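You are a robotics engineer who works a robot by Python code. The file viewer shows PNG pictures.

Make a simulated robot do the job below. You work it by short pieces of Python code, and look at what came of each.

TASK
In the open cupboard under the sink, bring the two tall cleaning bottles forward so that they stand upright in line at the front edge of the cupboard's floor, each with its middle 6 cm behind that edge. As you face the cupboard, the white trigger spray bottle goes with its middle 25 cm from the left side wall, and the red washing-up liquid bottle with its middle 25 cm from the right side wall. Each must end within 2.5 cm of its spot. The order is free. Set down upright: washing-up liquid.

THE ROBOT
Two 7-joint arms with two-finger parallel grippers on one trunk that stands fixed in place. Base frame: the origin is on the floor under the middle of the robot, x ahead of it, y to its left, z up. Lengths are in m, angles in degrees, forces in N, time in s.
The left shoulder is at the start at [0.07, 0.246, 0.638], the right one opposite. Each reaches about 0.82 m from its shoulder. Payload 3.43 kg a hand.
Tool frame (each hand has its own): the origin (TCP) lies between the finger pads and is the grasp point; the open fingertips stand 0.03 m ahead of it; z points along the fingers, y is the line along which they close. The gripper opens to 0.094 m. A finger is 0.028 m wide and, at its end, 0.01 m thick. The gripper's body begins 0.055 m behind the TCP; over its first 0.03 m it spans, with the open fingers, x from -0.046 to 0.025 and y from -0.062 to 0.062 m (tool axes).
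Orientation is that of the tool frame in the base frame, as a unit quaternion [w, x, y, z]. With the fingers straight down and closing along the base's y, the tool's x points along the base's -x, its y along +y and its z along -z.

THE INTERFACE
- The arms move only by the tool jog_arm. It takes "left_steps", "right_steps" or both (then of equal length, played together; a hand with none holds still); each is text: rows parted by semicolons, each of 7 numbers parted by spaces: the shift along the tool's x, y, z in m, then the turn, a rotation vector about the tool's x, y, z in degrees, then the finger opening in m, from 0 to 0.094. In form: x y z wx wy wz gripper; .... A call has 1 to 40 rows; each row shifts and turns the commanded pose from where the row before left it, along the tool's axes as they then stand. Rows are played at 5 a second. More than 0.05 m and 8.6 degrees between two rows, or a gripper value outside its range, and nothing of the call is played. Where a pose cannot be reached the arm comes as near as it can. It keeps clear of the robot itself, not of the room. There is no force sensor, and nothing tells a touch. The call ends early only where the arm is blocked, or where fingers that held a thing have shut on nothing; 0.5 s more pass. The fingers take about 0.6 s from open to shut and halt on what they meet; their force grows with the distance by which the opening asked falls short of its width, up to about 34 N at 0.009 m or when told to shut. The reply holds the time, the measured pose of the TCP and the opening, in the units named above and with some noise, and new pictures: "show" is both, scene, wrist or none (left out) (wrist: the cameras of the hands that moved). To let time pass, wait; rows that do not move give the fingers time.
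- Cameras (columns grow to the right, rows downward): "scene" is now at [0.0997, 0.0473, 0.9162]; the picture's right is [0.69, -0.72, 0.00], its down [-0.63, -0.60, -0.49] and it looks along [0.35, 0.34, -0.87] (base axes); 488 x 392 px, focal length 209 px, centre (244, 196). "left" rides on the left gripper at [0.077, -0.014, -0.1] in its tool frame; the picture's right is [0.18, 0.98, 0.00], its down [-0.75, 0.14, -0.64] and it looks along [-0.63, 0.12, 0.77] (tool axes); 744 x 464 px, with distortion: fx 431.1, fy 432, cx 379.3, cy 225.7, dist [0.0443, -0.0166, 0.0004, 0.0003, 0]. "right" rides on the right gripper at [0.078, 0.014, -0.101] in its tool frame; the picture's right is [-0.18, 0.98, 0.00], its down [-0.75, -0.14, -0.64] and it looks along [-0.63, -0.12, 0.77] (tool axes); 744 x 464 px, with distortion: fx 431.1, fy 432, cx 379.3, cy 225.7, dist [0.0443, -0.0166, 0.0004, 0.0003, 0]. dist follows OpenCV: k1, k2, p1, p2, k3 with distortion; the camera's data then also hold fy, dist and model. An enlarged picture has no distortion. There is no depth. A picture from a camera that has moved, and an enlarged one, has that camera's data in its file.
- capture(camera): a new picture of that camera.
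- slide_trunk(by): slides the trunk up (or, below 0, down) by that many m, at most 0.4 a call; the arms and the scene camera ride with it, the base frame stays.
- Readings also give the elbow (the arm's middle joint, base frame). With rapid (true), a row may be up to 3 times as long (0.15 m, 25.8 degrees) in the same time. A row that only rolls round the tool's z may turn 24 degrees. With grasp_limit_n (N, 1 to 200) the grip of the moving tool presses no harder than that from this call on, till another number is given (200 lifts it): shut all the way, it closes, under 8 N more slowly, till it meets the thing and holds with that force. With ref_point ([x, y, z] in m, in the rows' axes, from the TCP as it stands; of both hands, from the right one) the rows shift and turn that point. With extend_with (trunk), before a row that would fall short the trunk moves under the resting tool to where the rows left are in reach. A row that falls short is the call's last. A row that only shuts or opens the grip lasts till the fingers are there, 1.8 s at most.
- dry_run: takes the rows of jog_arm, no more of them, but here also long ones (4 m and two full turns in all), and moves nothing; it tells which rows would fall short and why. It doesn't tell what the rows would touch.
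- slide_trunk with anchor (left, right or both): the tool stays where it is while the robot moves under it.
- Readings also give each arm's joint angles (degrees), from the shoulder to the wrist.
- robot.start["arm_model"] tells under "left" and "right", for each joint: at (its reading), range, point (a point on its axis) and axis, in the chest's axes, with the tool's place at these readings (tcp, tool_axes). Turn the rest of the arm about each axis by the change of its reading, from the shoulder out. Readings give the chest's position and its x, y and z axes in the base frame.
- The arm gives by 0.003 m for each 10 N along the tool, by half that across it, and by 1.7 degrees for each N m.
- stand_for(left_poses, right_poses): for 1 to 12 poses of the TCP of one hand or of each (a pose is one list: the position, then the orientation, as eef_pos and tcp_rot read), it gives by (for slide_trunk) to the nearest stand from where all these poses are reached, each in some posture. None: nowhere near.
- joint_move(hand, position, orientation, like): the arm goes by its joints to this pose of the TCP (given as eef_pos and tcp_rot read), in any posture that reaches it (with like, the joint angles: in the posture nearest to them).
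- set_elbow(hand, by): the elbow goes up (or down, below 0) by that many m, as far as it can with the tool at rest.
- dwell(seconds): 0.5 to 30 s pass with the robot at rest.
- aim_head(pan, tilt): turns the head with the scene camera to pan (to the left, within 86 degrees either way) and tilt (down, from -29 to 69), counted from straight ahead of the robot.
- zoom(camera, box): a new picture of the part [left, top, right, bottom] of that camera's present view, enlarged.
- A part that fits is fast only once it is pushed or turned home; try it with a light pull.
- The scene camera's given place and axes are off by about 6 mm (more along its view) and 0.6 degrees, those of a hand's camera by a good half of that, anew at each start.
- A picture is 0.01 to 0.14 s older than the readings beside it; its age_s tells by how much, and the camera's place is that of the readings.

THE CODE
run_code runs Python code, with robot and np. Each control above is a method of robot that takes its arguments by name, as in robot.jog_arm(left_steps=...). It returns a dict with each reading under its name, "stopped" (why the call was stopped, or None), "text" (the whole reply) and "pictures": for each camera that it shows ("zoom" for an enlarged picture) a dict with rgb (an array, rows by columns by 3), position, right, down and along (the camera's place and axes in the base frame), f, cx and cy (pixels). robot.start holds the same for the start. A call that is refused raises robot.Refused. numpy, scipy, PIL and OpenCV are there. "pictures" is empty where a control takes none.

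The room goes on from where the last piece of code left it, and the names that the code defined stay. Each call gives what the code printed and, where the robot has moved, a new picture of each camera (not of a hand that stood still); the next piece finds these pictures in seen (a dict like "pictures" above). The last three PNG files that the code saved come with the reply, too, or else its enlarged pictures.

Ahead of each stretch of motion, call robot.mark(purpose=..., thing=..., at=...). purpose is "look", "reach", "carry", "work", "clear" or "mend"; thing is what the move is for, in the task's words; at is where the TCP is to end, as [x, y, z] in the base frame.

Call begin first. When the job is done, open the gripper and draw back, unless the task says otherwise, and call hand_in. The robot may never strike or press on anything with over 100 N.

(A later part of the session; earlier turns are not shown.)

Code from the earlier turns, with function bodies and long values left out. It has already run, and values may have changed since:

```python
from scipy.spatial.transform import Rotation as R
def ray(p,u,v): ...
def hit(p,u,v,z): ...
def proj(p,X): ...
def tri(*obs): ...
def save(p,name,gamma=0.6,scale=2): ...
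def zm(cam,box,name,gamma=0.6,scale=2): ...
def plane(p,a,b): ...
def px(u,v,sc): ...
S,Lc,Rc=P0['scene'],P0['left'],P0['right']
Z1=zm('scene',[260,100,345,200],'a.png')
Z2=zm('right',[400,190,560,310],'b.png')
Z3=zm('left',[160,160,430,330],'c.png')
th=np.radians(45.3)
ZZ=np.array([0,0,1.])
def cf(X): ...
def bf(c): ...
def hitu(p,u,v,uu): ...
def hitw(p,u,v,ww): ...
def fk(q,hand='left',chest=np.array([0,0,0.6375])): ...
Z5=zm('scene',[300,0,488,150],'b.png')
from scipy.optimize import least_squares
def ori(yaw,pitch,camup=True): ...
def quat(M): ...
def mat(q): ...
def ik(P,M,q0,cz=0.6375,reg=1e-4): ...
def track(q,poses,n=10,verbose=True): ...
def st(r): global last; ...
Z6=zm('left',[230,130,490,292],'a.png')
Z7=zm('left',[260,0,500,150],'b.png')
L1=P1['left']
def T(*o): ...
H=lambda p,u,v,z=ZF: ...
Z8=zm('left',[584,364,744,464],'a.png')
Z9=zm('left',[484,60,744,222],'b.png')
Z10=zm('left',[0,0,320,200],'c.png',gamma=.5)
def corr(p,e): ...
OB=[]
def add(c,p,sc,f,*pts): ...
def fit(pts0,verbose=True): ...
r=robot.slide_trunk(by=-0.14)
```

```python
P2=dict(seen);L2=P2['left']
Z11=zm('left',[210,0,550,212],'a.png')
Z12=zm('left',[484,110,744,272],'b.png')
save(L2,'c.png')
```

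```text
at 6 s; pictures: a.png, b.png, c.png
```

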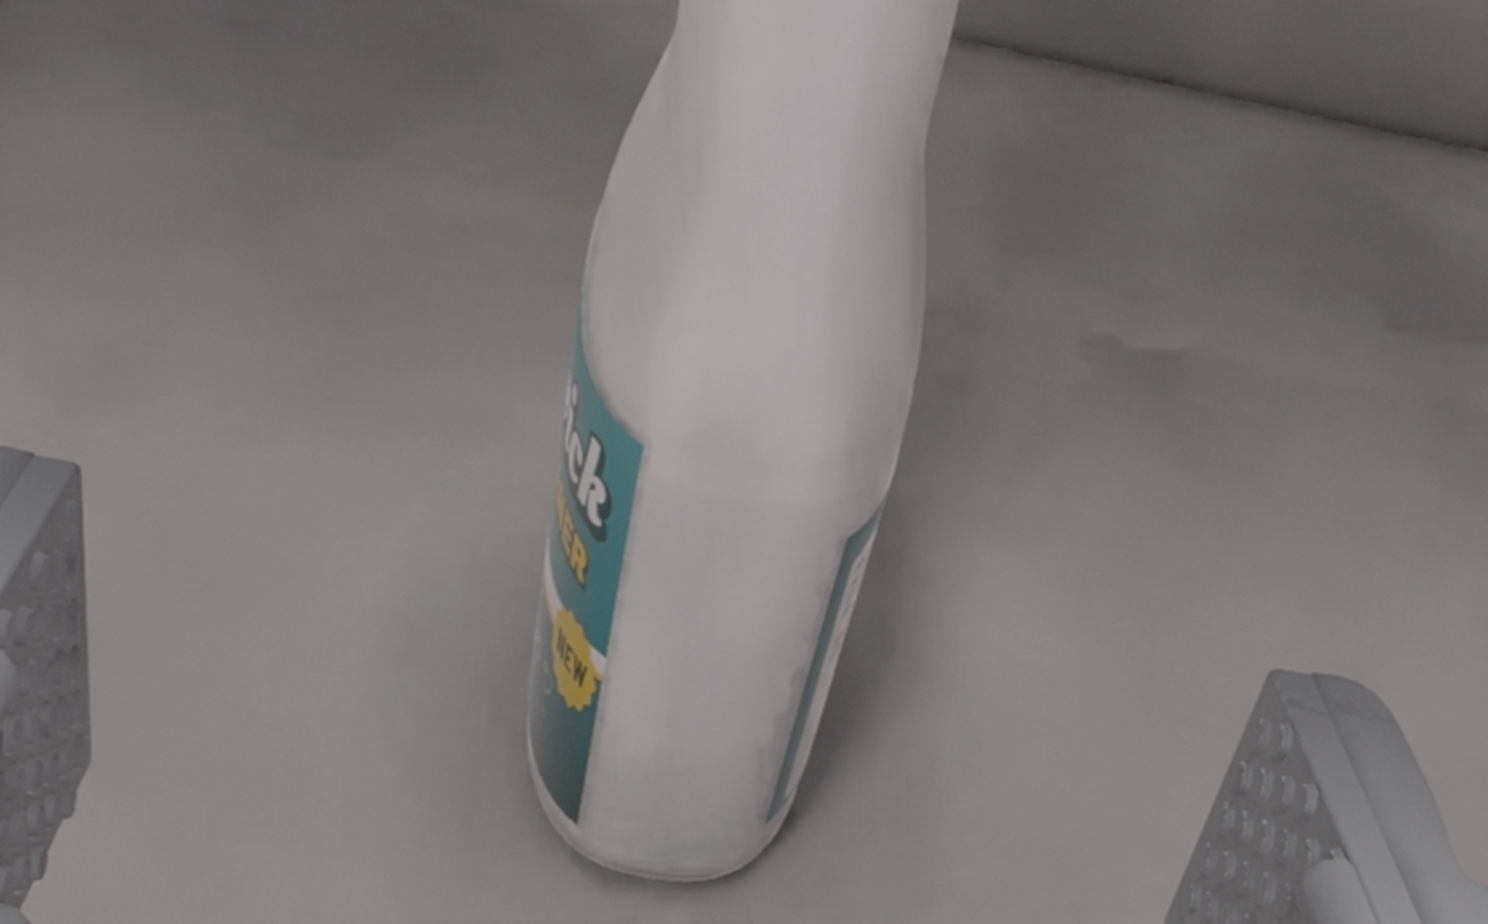

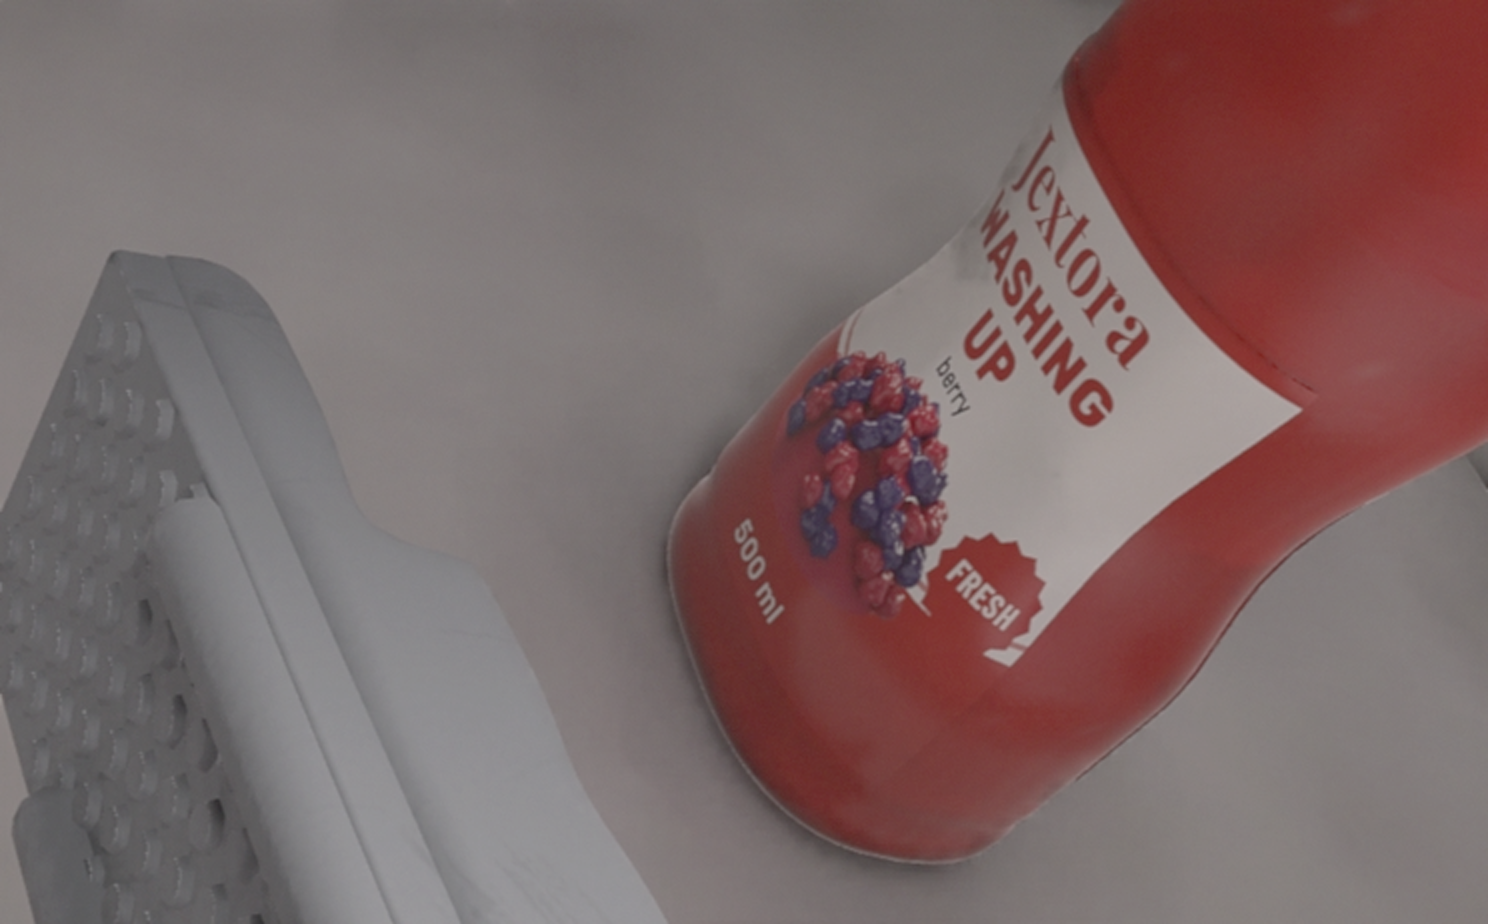

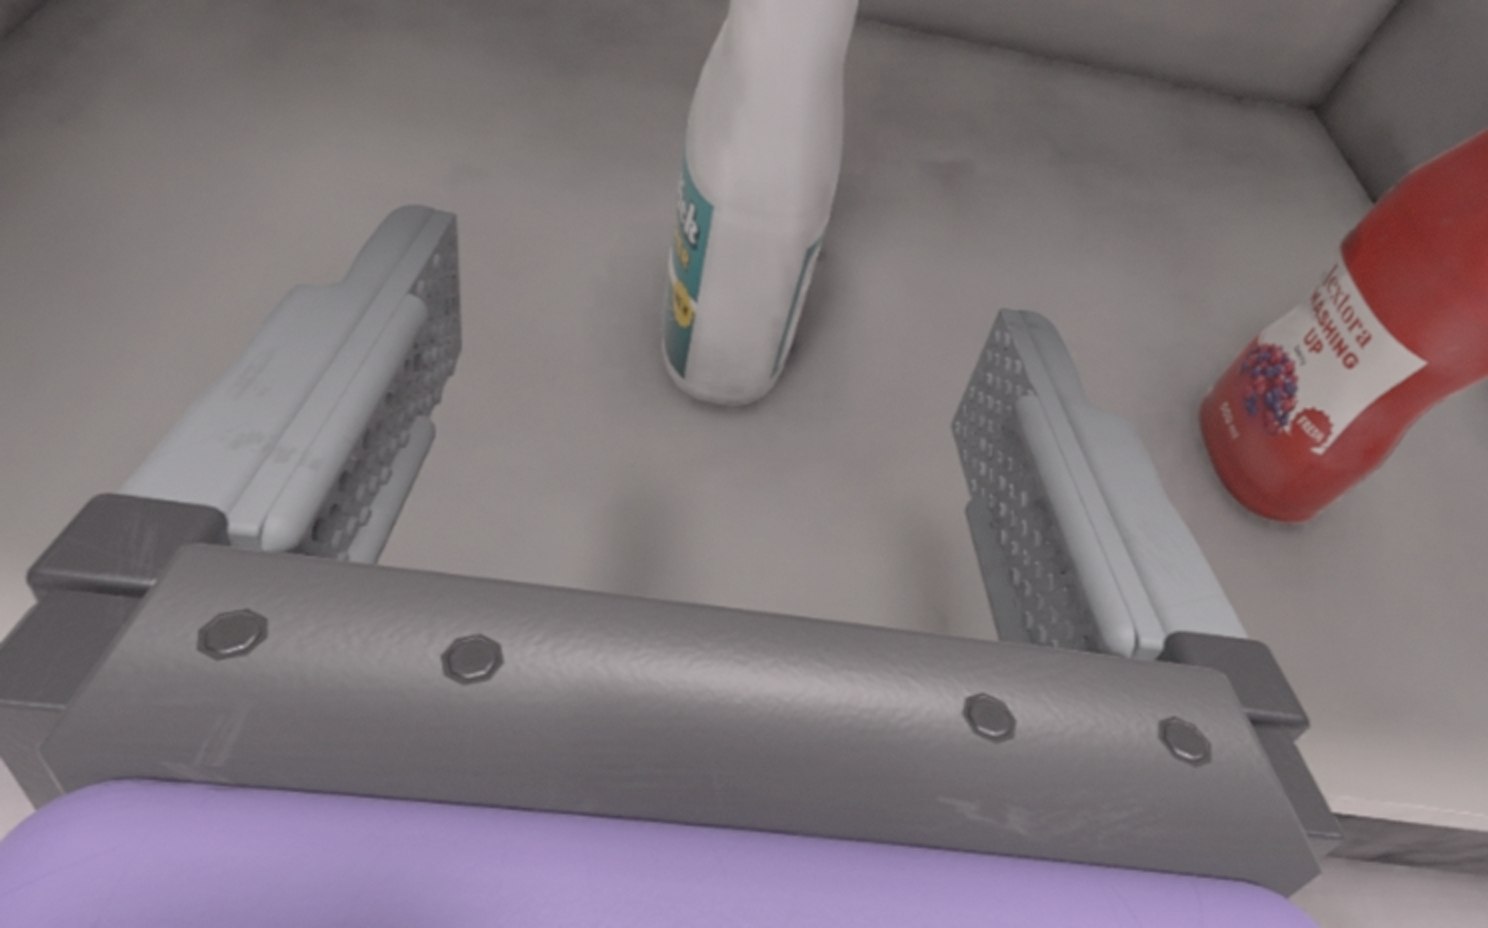

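```python
save(P2['scene'],'a.png',scale=3,gamma=.5)
save(P2['right'],'b.png')
Z13=zm('left',[584,364,744,464],'c.png')
```

```text
at 6 s; pictures: a.png, b.png, c.png
```

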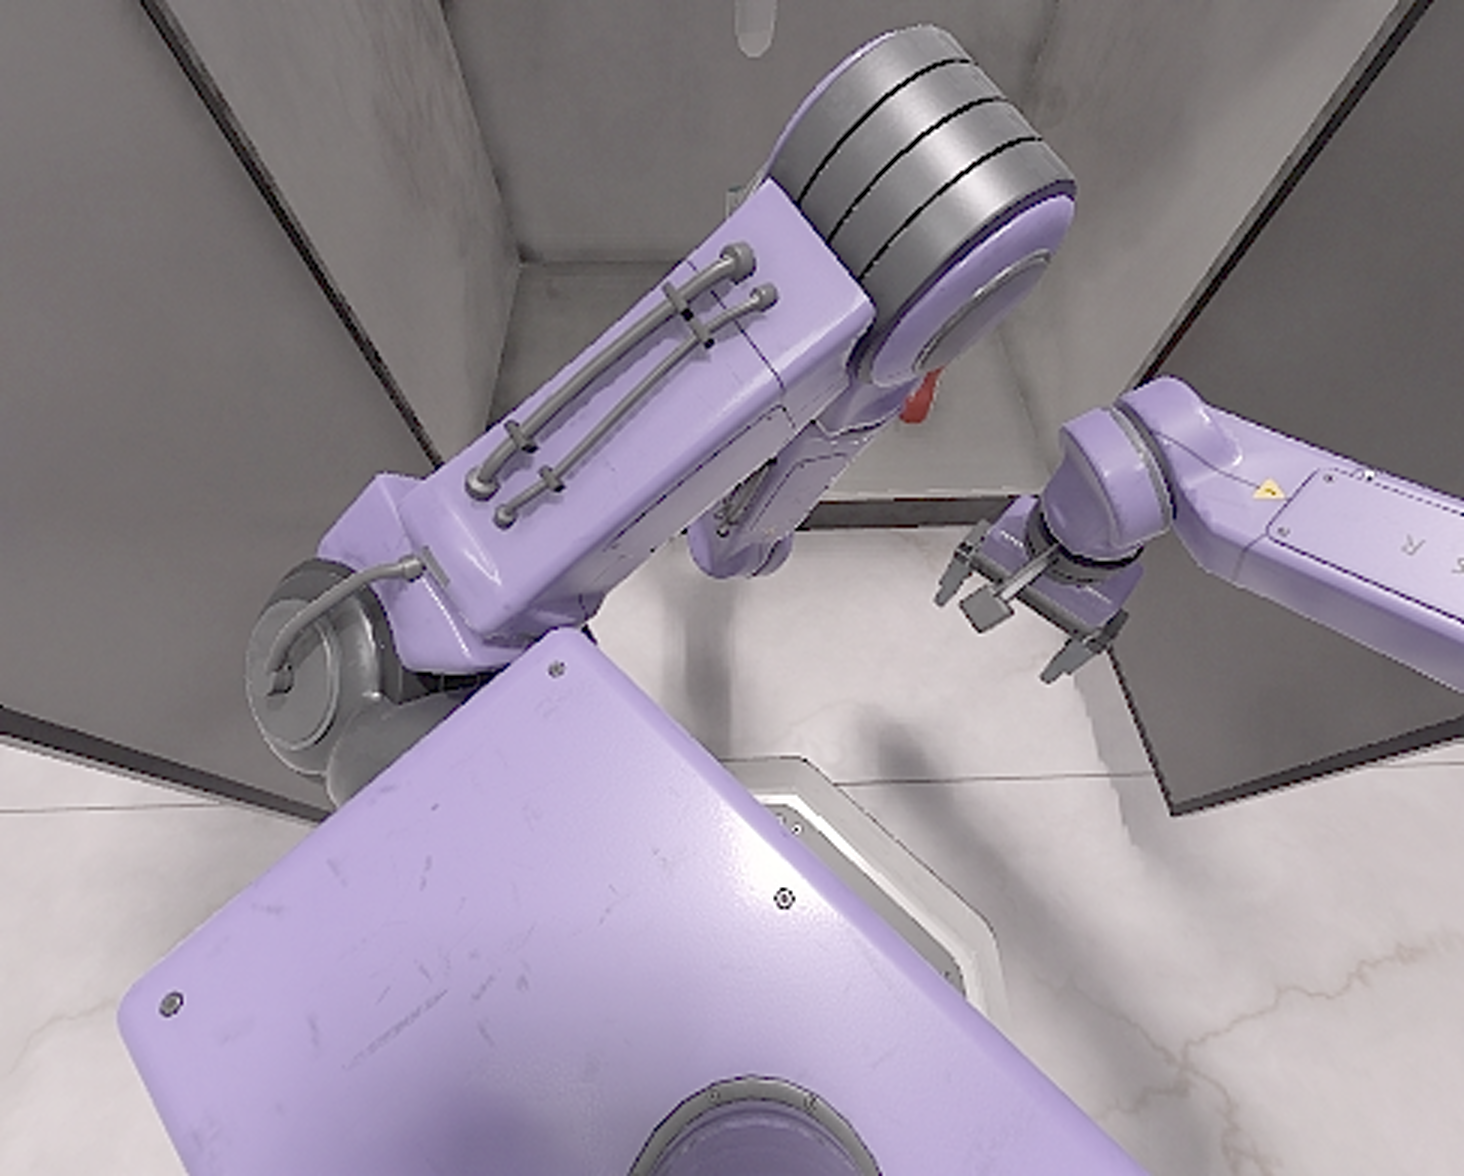

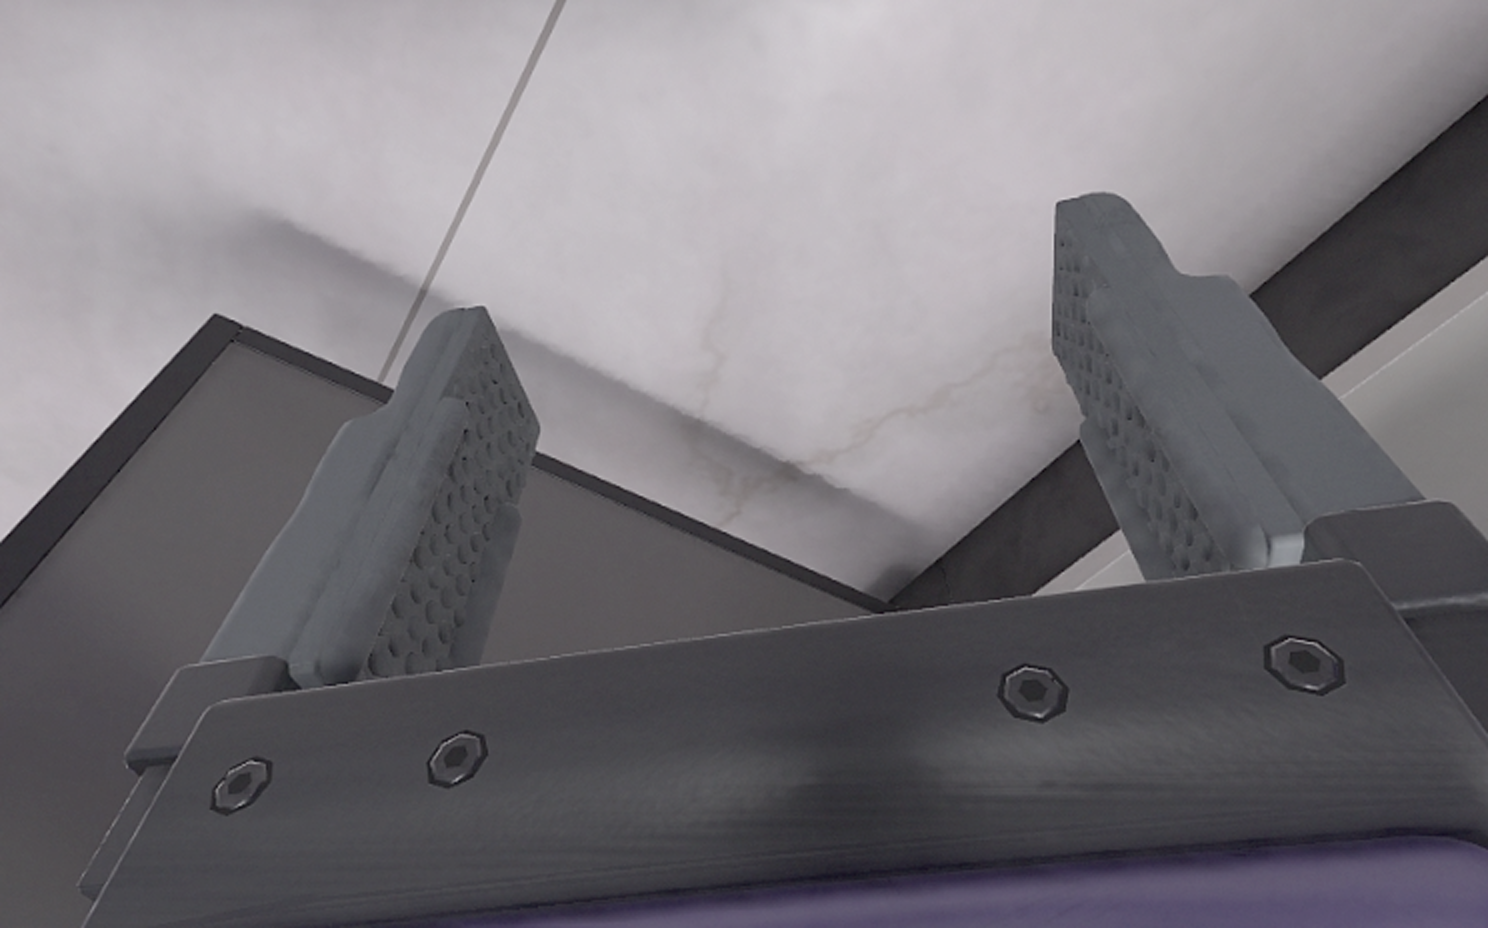

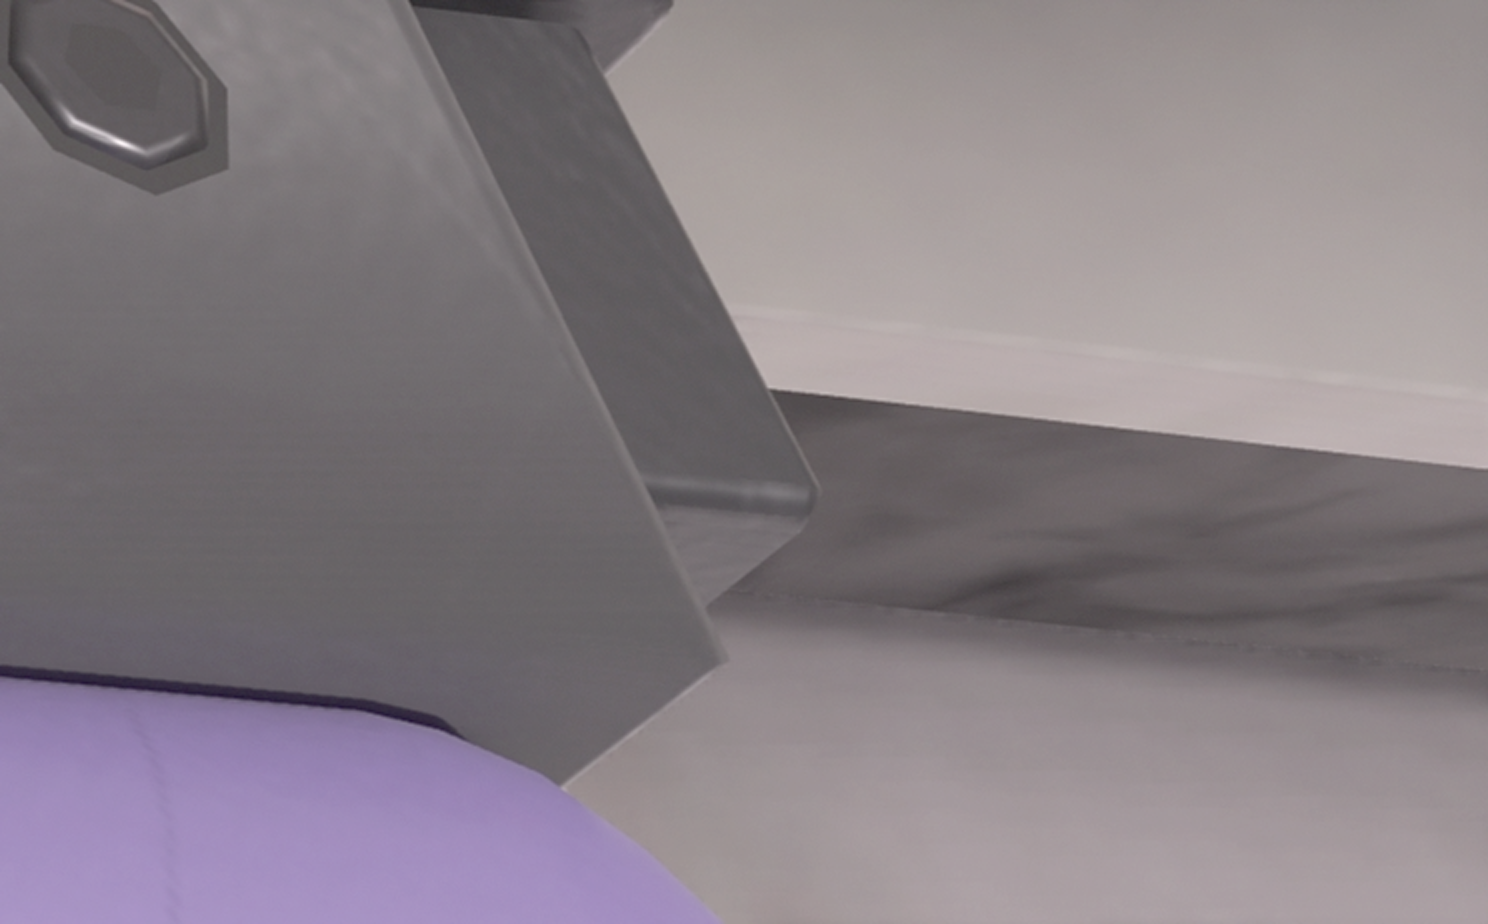

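```python
S2,R2=P2['scene'],P2['right']
add('L',Z11,2,'p0',(578,824));add('L',Z11,2,'p1',(643,445));add('L',Z11,2,'p2',(573,661))
add('L',Z11,2,'p4',(847,538));add('L',Z6,2,'p4',(811,610))
add('L',Z11,2,'p5',(767,822));add('L',Z6,2,'p5',(750,822))
add('L',Z12,2,'p6',(1302,409));add('S',Z1,2,'p6',(464,374))
add('L',Z12,2,'p7',(757,570));add('L',Z3,2,'p7',(408,660))
add('L',Z11,2,'back',(960,40),(1485,150));add('L',L2,2,'back',(1316,108));add('L',L2,2,'rw',(1316,108),(1374,201));add('L',L2,2,'vbr',(1399,2))
add('L',Z13,2,'edge',(760,312),(1485,394))
add('R',R2,2,'edge',(1486,294),(1342,397),(1080,588))
add('S',S2,3,'lw',(521,263),(487,428));add('S',S2,3,'back',(521,263),(680,260));add('S',S2,3,'edge',(820,496),(1035,490))
add('R',Rc,2,'p8',(337,181));add('R',R2,2,'p8',(215,313));add('S',S,3,'p8',(1104,836));add('S',S2,3,'p8',(1173,817))
PI=[[.75,-.04,.14],[.75,-.04,.22],[.75,-.04,.17],[.78,-.32,.32],[.76,-.08,.2],[.76,-.08,.12],[.76,-.3,.2],[.79,-.3,.12],[.2,-.49,.1]]
X=fit(PI)
Mt=mat(last['left_tcp_rot']);Pt=np.array(last['left_eef_pos'])
for nm,c in(('raw',L2),('corr',corr(L2,X[12:18]))):
    for (u,v) in[(456,213),(1003,310),(461,350),(951,428)]:
        o,d=ray(c,*px(u,v,2));o=Mt.T@(o-Pt);d=Mt.T@d
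        print(nm,o+d*(0.03-o[2])/d[2])
```

```text
L edge 232 148 [-0.0039]
L p1 305 273 [-0.0024 -0.0008 -0.0018]
cost 24.63222157911531 th 45.4174092157996 zf ue ub wl wr [ 0.1063  0.6222  1.1386  0.2944 -0.4889] sd [0.003  0.0034 0.0025 0.0038 0.0032 0.0034]
S [0.0726 0.0275 0.1996] [-0.0006 -0.0032 -0.002 ]
L [-0.0353  0.0407 -0.4796] [ 0.0059 -0.0008 -0.0068]
R [0.0728 0.0074 0.1664] [-0.0009  0.0004  0.0063]
[[ 0.7613 -0.0491  0.1173]
 [ 0.7618 -0.0486  0.2046]
 [ 0.7684 -0.0433  0.1515]
 [ 0.7824 -0.3186  0.3266]
 [ 0.7659 -0.084   0.1908]
 [ 0.7659 -0.0845  0.1213]
 [ 0.7425 -0.3048  0.2075]
 [ 0.78   -0.2946  0.1277]
 [ 0.2019 -0.4999  0.0891]]
raw [ 0.0116 -0.05    0.03  ]
raw [0.011  0.0421 0.03  ]
raw [-0.0148 -0.0502  0.03  ]
raw [-0.0155  0.0418  0.03  ]
corr [ 0.0145 -0.0467  0.03  ]
corr [0.0147 0.0488 0.03  ]
corr [-0.0129 -0.0467  0.03  ]
corr [-0.0127  0.0487  0.03  ]
at 6 s; pictures: none, as the robot has not moved
```

```python
ZF=X[1]
CL=lambda p:corr(p,X[12:18]);CS=lambda p:corr(p,X[6:12])
print('white label top edge',[H(CL(Z3),*q,.2046)[:2] for q in[(1048,442),(1120,462),(1200,525),(1260,595),(1295,650)]])
print('white label bottom edge',[H(CL(Z3),*q,.1173)[:2] for q in[(1066,204),(1130,222),(1200,280),(1255,345),(1280,395)]])
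print('white base',[H(CL(Z11),*q,ZF+.005)[:2] for q in[(528,750),(570,845),(675,881),(770,845),(795,790)]])
print('white base v0',[H(CL(Z3),*q,ZF+.005)[:2] for q in[(972,238),(1060,187),(1180,240),(1285,390)]])
print('white sides',H(CL(Z11),584,290,.205),H(CL(Z11),920,340,.205))
print('seam',H(CL(Z7),808,298,.38),H(CL(Z7),829,5,.38))
print('red base',[H(CL(Z12),*q,ZF+.004)[:2] for q in[(700,485),(668,545),(690,660),(750,775),(850,848),(950,862),(1010,830)]])
print('red base v0',[H(CL(Z3),*q,ZF+.004)[:2] for q in[(240,592),(305,556),(400,590),(480,675)]])
print('red base S',[H(CS(Z1),*q,ZF+.004)[:2] for q in[(403,430),(415,470),(443,484),(475,474),(490,445)]])
```

```text
white label top edge [array([ 0.7617, -0.0492]), array([ 0.7752, -0.0397]), array([ 0.8008, -0.0359]), array([ 0.8268, -0.037 ]), array([ 0.8468, -0.0403])]
white label bottom edge [array([ 0.7615, -0.0494]), array([ 0.7748, -0.0396]), array([ 0.7995, -0.0355]), array([ 0.8249, -0.0357]), array([ 0.8428, -0.0396])]
white base [array([ 0.7841, -0.0379]), array([ 0.7608, -0.0487]), array([ 0.756 , -0.0696]), array([ 0.7693, -0.0877]), array([ 0.7854, -0.0923])]
white base v0 [array([ 0.7601, -0.0781]), array([ 0.7599, -0.0504]), array([ 0.79  , -0.0351]), array([ 0.8464, -0.0403])]
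white sides [ 0.7992 -0.0361  0.205 ] [ 0.804  -0.0937  0.205 ]
seam [ 0.7712 -0.0611  0.38  ] [ 0.8353 -0.0615  0.38  ]
red base [array([ 0.8165, -0.3068]), array([ 0.8004, -0.2961]), array([ 0.7748, -0.2927]), array([ 0.7524, -0.2963]), array([ 0.7408, -0.3097]), array([ 0.7412, -0.3269]), array([ 0.7496, -0.3405])]
red base v0 [array([ 0.7434, -0.3307]), array([ 0.7439, -0.3041]), array([ 0.7686, -0.2919]), array([ 0.807 , -0.2988])]
red base S [array([ 0.7843, -0.2951]), array([ 0.752, -0.298]), array([ 0.7404, -0.3137]), array([ 0.7476, -0.3349]), array([ 0.7704, -0.3482])]
at 6 s; pictures: none, as the robot has not moved
```

```python
from scipy.interpolate import PchipInterpolator
def curpose():
    M=mat(last['left_tcp_rot']);z=cf(M[:,2])
    return np.r_[cf(last['left_eef_pos']),np.degrees(np.arctan2(z[1],z[0])),np.degrees(-np.arcsin(z[2]))]
def rows(wps,n,g,ease=True):
    A=np.vstack([curpose()]+[np.array(w,float) for w in wps])
    d=np.r_[0,np.cumsum(np.linalg.norm(np.diff(A,axis=0)*[1,1,1,.002,.002],axis=1))];f=PchipInterpolator(d/d[-1],A)
    t=np.linspace(0,1,n+1)[1:]
    if ease:t=t*t*(3-2*t)
    P=np.array(last['left_eef_pos']);M=mat(last['left_tcp_rot']);out=[]
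    for i,a in enumerate(f(t)):
        Pn=bf(a[:3]);Mn=ori(a[3],a[4])
        out.append(' '.join('%.5f'%v for v in[*(M.T@(Pn-P)),*np.degrees(R.from_matrix(M.T@Mn).as_rotvec()),g]))
        P,M=Pn,Mn
    return '; '.join(out)
rw=rows([[0.70,-0.0675,0.212,1.5,12],[0.799,-0.065,0.195,1.5,12]],12,0.094)
d=robot.dry_run(left_steps=rw);print(d['text'])
```

```text
every row is in reach
at 6 s; pictures: scene
```

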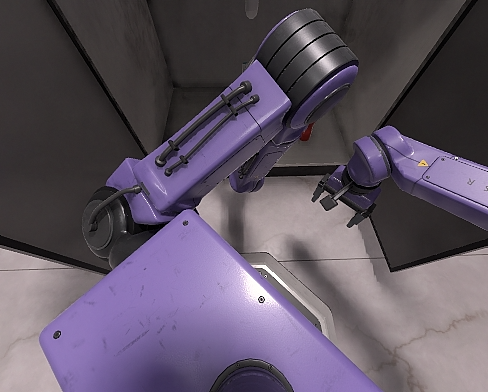

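```python
robot.mark(purpose='reach',thing='white trigger spray bottle',at=bf([0.799,-0.065,0.195]).tolist())
r=robot.jog_arm(left_steps=rw);st(r)
```

```text
stopped None t 8.7 tcp [ 0.7984 -0.0644  0.1948] yaw 1.0 pitch 12.1 roll 0.0 grip 0.0942
  q [101.7, 4.6, -18.3, 83.2, -122.8, -61.6, 17.7] elb [ 0.4485 -0.0596  0.5279] chest [0.0007, -0.0008, 0.497] R [ 0.3264 -0.2715  0.3146]
at 9 s; pictures: scene, left
```

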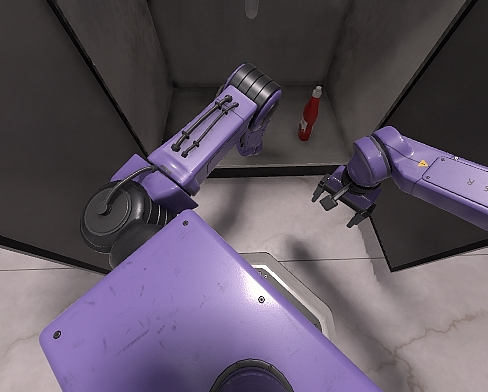

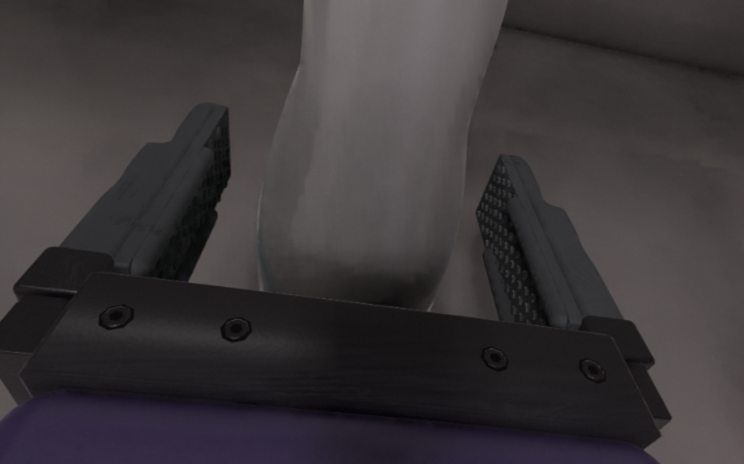

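```python
P3=dict(seen)
r=robot.jog_arm(left_steps='0 0 0 0 0 0 0',grasp_limit_n=28);st(r)
```

```text
stopped None t 10.2 tcp [ 0.7986 -0.0641  0.1945] yaw 1.1 pitch 12.1 roll -0.1 grip 0.0599
  q [101.6, 4.6, -18.4, 83.1, -122.8, -61.5, 17.7] elb [ 0.4485 -0.0596  0.5279] chest [0.0007, -0.0009, 0.497] R [ 0.3265 -0.2715  0.3146]
at 10 s; pictures: scene, left
```

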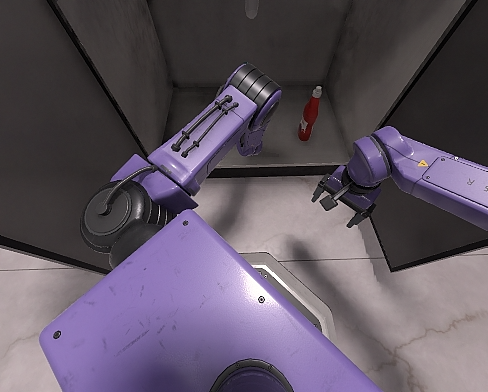

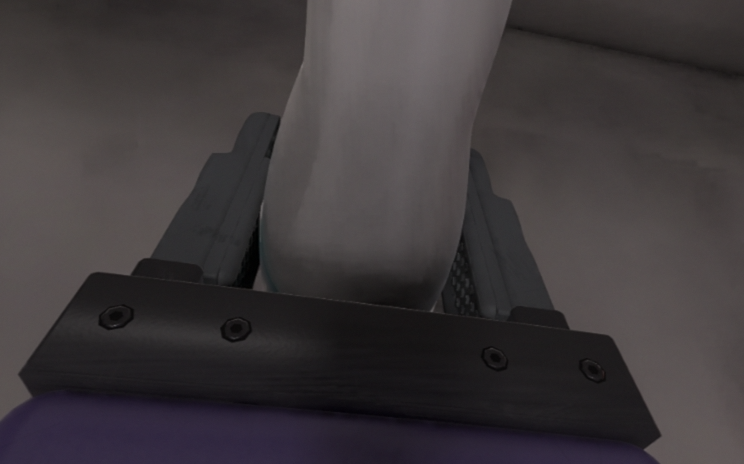

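```python
P4=dict(seen)
tg=[0.672,0.046,0.1945]
rw=rows([[0.796,-0.062,0.219,1.1,12],[0.735,-0.009,0.228,0.5,12],[0.674,0.044,0.217,0,12],tg+[0,12]],16,0)
d=robot.dry_run(left_steps=rw);print(d['text'])
if 'every row' in d['text']:
    robot.mark(purpose='carry',thing='white trigger spray bottle',at=bf(tg).tolist())
    r=robot.jog_arm(left_steps=rw);st(r)
```

```text
every row is in reach
stopped None t 13.8 tcp [0.6712 0.0449 0.1949] yaw 0.3 pitch 12.2 roll 0.1 grip 0.0599
  q [107.1, 6.3, -19.1, 116.7, -124.1, -91.9, 46.4] elb [ 0.4553 -0.0484  0.5597] chest [0.0008, -0.0008, 0.498] R [ 0.3265 -0.2715  0.3145]
at 14 s; pictures: scene, left
```

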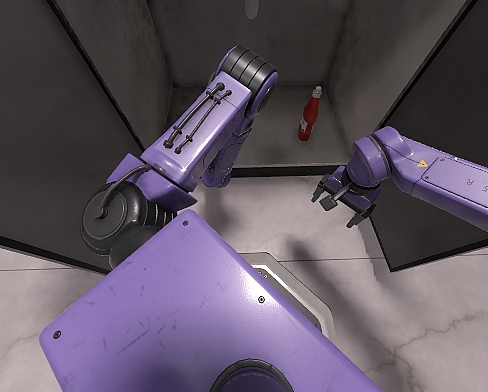

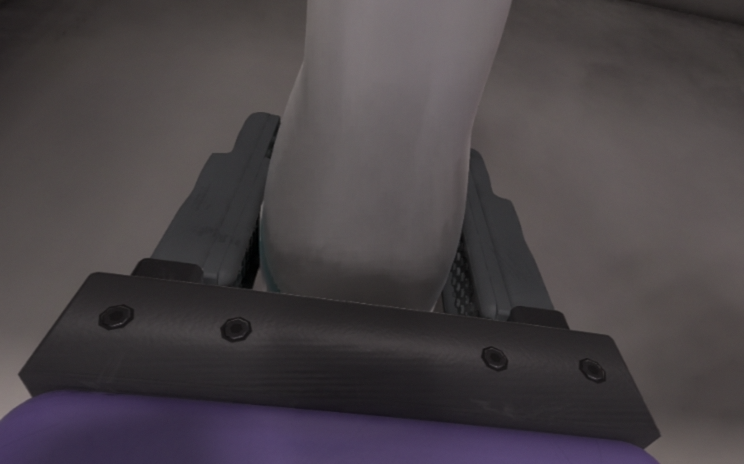

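```python
tg=[0.565,0.045,0.21]
rw='0 0 0 0 0 0 0.094; '+rows([tg+[0,12]],6,0.094)
d=robot.dry_run(left_steps=rw);print(d['text'])
if 'every row' in d['text']:
    robot.mark(purpose='clear',thing='white trigger spray bottle',at=bf(tg).tolist())
    r=robot.jog_arm(left_steps=rw);st(r)
Xb,e=tri((S,*px(947,940,3)),(S2,*px(996,935,3)));print('base corner',Xb)
```

```text
every row is in reach
stopped None t 15.9 tcp [0.5661 0.044  0.2084] yaw -0.1 pitch 12.3 roll 0.0 grip 0.0938
  q [107.9, 1.0, -10.7, 133.3, -107.1, -111.6, 59.7] elb [ 0.4349 -0.0686  0.5587] chest [0.0007, -0.0009, 0.4977] R [ 0.3265 -0.2715  0.3145]
base corner [ 0.2506 -0.1104  0.1824]
at 16 s; pictures: scene, left
```

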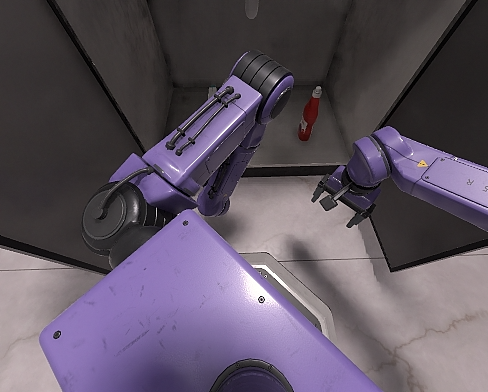

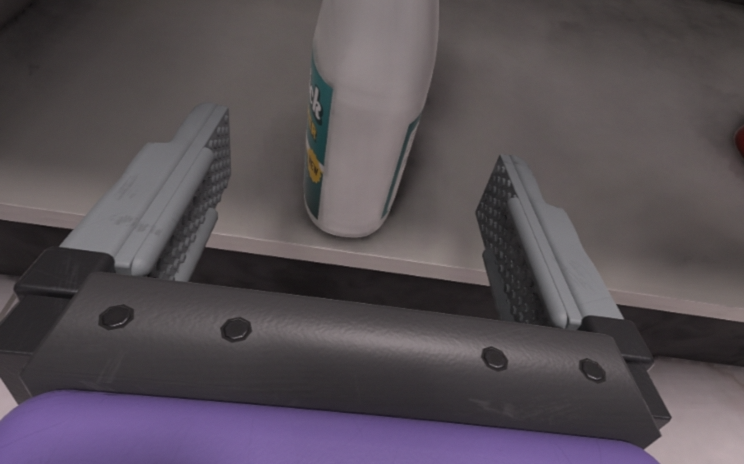

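```python
P5=dict(seen);L5=P5['left']
save(L5,'a.png')
h=lambda p,u,v,z:cf(hit(CL(p),u,v,z))
print('edge',h(L5,2,203,ZF),h(L5,215,233,ZF),h(L5,480,271,ZF),h(L5,742,309,ZF))
print('base',h(L5,345,237,ZF+.005),'labels',h(L5,317,220,.1173),h(L5,381,220,.1213))
def rrows(dc,n,total,g=0.094):
    M=mat(last['right_tcp_rot']);t=np.linspace(0,1,n+1);t=t*t*(3-2*t);dt=np.r_[np.diff(t),np.zeros(total-n)]
    return '; '.join(' '.join('%.5f'%v for v in[*(M.T@bf(dc)*k),0,0,0,g]) for k in dt)
wp=[[0.572,-0.07,0.215,-3,13],[0.615,-0.25,0.22,-4,15],[0.68,-0.3115,0.22,-4,15]]
rw=rows(wp,15,0.094);rr=rrows([-0.13,0,0.03],8,15)
print(robot.dry_run(left_steps=rw,right_steps=rr)['text'])
rw2=rows(wp+[[0.775,-0.318,0.2,-4,15],[0.676,-0.2375,0.2,0,15],[0.57,-0.2375,0.225,0,15]],36,0.094,False)
print(robot.dry_run(left_steps=rw2,right_steps=rrows([-0.13,0,0.03],8,36))['text'])
Z14=zm('scene',[270,78,355,146],'b.png')
```

```text
edge [0.6208 0.2189 0.1063] [0.6207 0.1141 0.1063] [ 0.6205 -0.0388  0.1063] [ 0.6206 -0.21    0.1063]
base [0.6271 0.0434 0.1113] labels [0.6316 0.0604 0.1173] [0.6354 0.0246 0.1213]
every row is in reach
every row is in reach
at 16 s; pictures: scene, a.png, b.png
```

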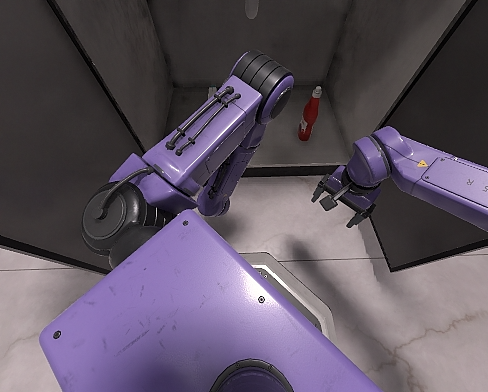

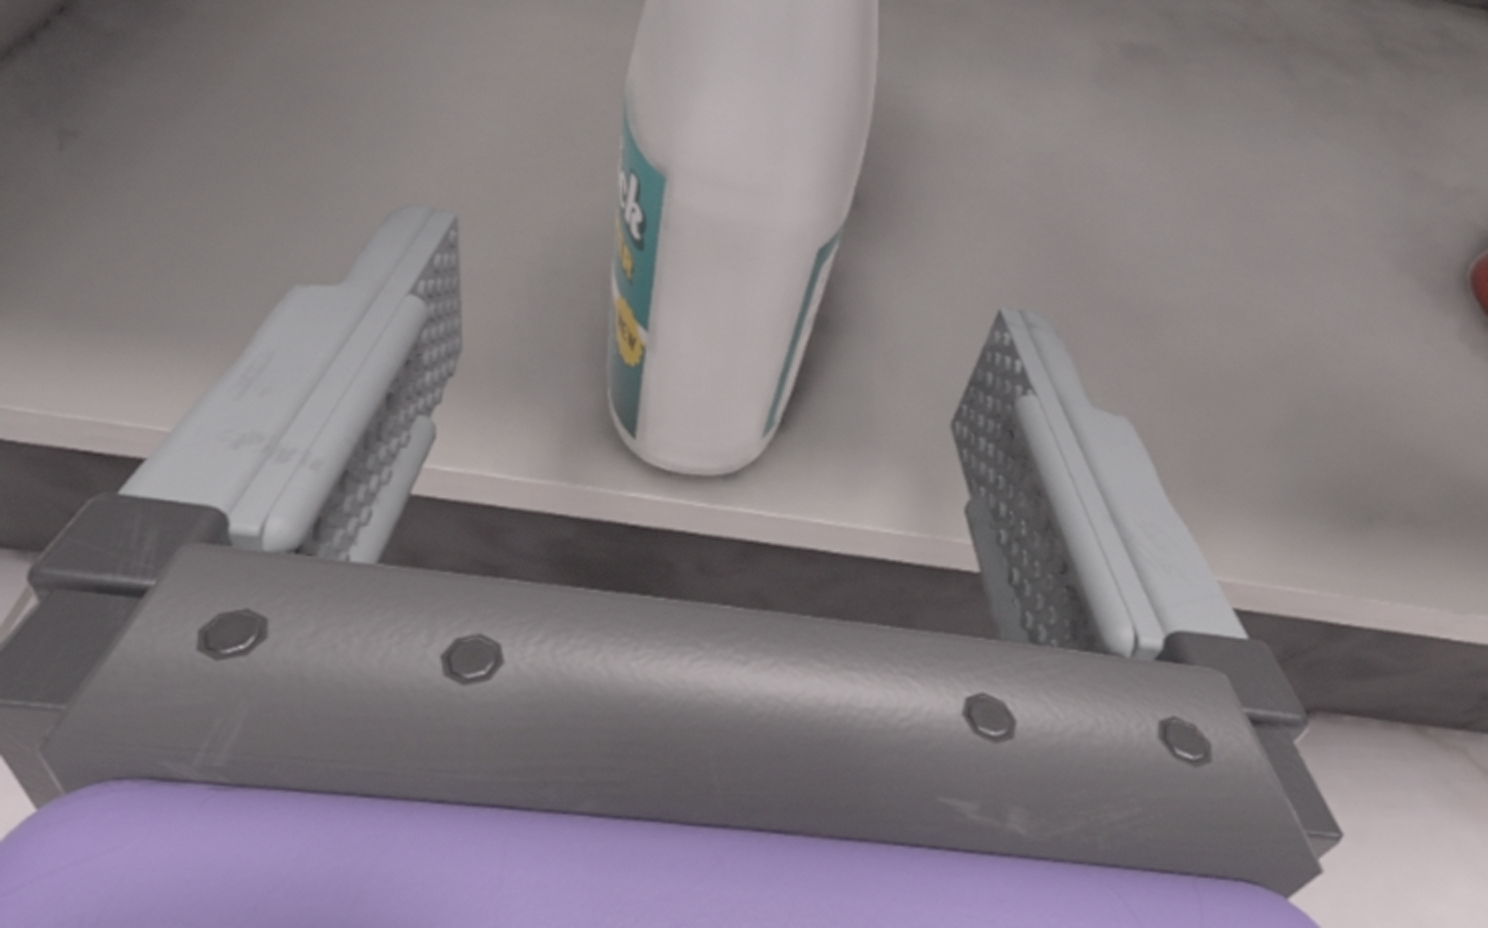

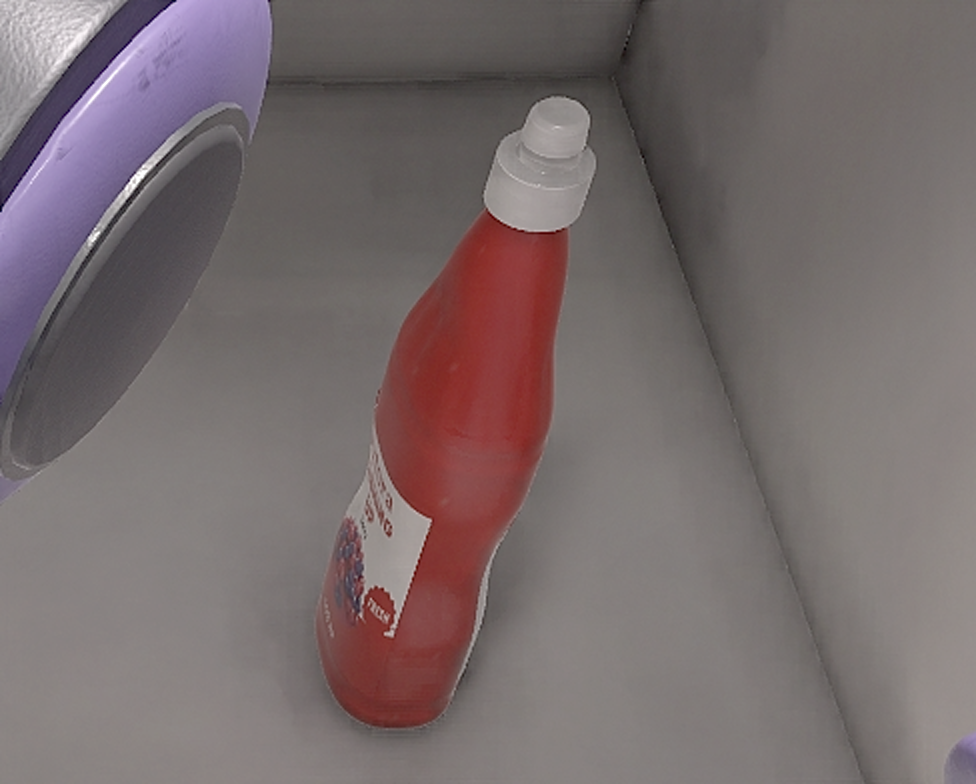

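```python
wp=[[0.572,-0.07,0.213,-3,13],[0.615,-0.25,0.213,-4,14],[0.675,-0.3115,0.208,-4,14]]
rw=rows(wp,15,0.094);rr=rrows([-0.13,0,0.03],8,15)
robot.mark(purpose='reach',thing='red washing-up liquid bottle',at=bf([0.775,-0.318,0.188]).tolist())
r=robot.jog_arm(left_steps=rw,right_steps=rr);st(r);print(cf(r['right_elbow']))
```

```text
stopped None t 19.4 tcp [ 0.6739 -0.3118  0.2073] yaw -3.9 pitch 13.5 roll -0.4 grip 0.0938
  q [98.6, -4.3, 13.4, 66.4, -102.4, -77.7, -13.2] elb [ 0.4071 -0.1016  0.5129] chest [0.0007, -0.0009, 0.4971] R [ 0.1962 -0.2694  0.3435]
[-0.0516 -0.481   0.6135]
at 19 s; pictures: scene, right, left
```

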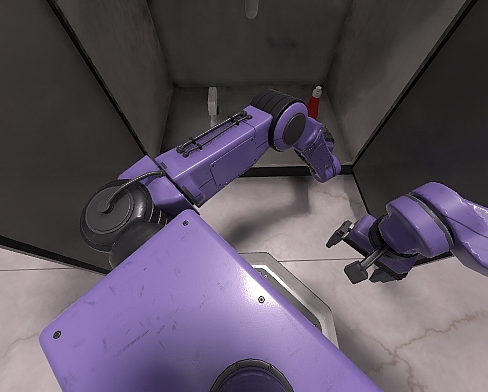

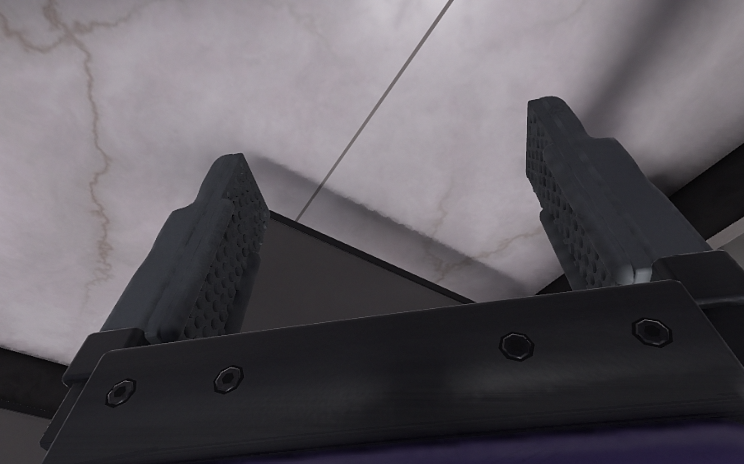

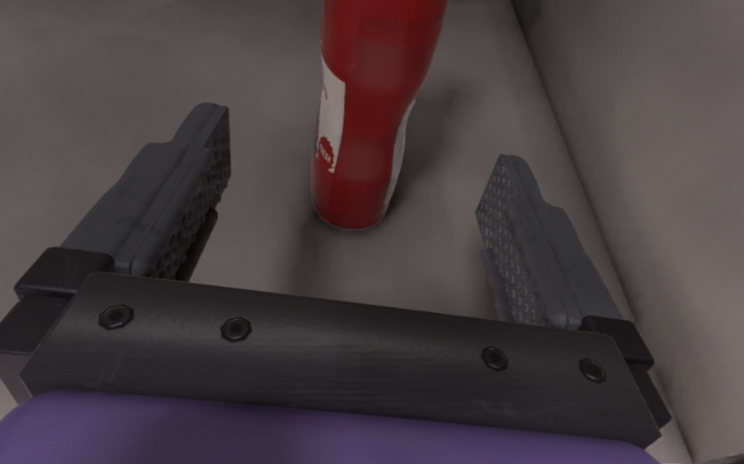

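```python
P6=dict(seen);L6=P6['left']
save(L6,'a.png')
print('base',[h(L6,*q,ZF+.004) for q in[(311,195),(325,221),(350,229),(375,224),(387,207)]])
print('rwall',[h(L6,*q,ZF) for q in[(511,2),(580,183),(634,315),(694,458)]])
print('label corner',cf(tri((CL(L6),345,82),(CL(Z12),*px(1302,409,2)))[0]))
a=L6['rgb'].astype(int)
for q in[(325,2),(447,2),(321,50),(432,60),(322,90),(412,108),(318,125),(406,135),(312,170),(400,170)]:
    print(q,cf(hitu(CL(L6),*q,0.778)))
```

```text
base [array([ 0.7623, -0.2938,  0.1103]), array([ 0.7439, -0.3032,  0.1103]), array([ 0.7397, -0.3179,  0.1103]), array([ 0.745 , -0.3328,  0.1103]), array([ 0.7589, -0.3404,  0.1103])]
rwall [array([ 1.0605, -0.4855,  0.1063]), array([ 0.8021, -0.4855,  0.1063]), array([ 0.6992, -0.4866,  0.1063]), array([ 0.6257, -0.4878,  0.1063])]
label corner [ 0.7416 -0.304   0.2077]
(325, 2) [ 0.778  -0.2932  0.2184]
(447, 2) [ 0.778  -0.3441  0.2271]
(321, 50) [ 0.778  -0.293   0.1963]
(432, 60) [ 0.778  -0.3454  0.1999]
(322, 90) [ 0.778  -0.295   0.1745]
(412, 108) [ 0.778  -0.3426  0.1711]
(318, 125) [ 0.778  -0.2944  0.1515]
(406, 135) [ 0.778  -0.3438  0.1523]
(312, 170) [ 0.778  -0.293   0.1154]
(400, 170) [ 0.778  -0.3465  0.124 ]
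at 19 s; pictures: a.png
```

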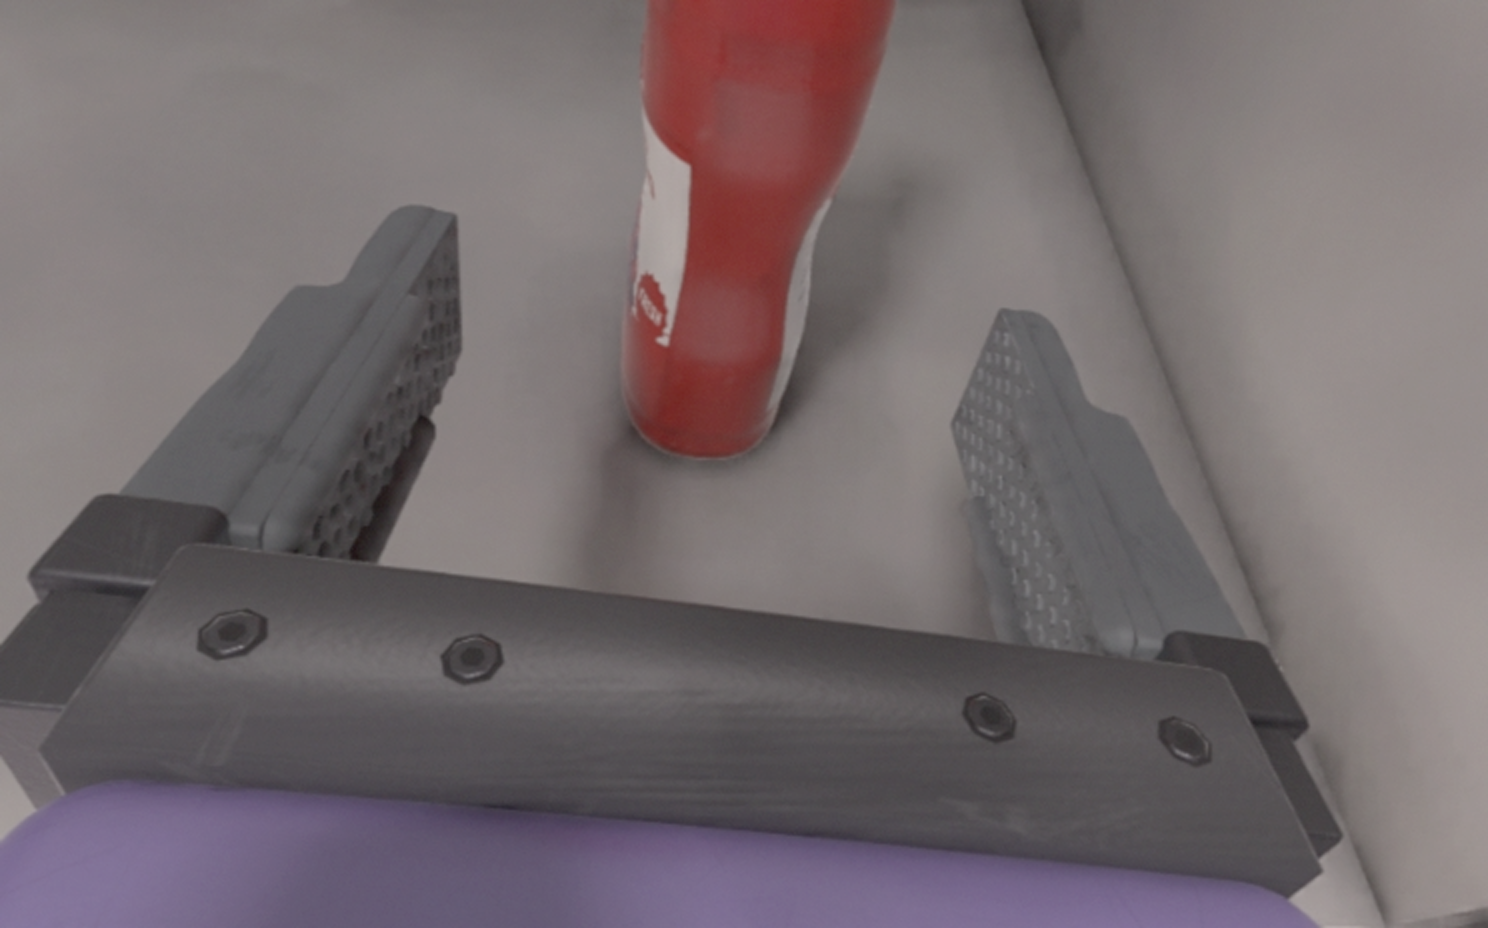

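```python
tg=[0.776,-0.3185,0.186]
rw=rows([tg+[-3.5,14]],7,0.094)
d=robot.dry_run(left_steps=rw);print(d['text'])
if 'every row' in d['text']:
    robot.mark(purpose='reach',thing='red washing-up liquid bottle',at=bf(tg).tolist())
    r=robot.jog_arm(left_steps=rw);st(r)
    if r['stopped'] is None and np.linalg.norm(cf(r['left_eef_pos'])-tg)<0.005:
        r=robot.jog_arm(left_steps='0 0 0 0 0 0 0',grasp_limit_n=20);st(r)
```

```text
every row is in reach
stopped None t 21.5 tcp [ 0.7741 -0.3171  0.1882] yaw -3.7 pitch 14.1 roll 0.1 grip 0.0938
  q [75.6, -1.2, 13.6, 20.8, -103.8, -56.5, -40.9] elb [ 0.4078 -0.0786  0.4029] chest [0.0005, -0.0001, 0.5] R [ 0.1962 -0.2694  0.3435]
stopped None t 23.7 tcp [ 0.7741 -0.3171  0.1886] yaw -3.7 pitch 14.1 roll 0.1 grip 0.0525
  q [76.1, -1.1, 13.4, 21.6, -103.9, -56.6, -40.5] elb [ 0.4086 -0.0818  0.4036] chest [0.0005, -0.0001, 0.5] R [ 0.1962 -0.2693  0.3435]
at 24 s; pictures: scene, left
```

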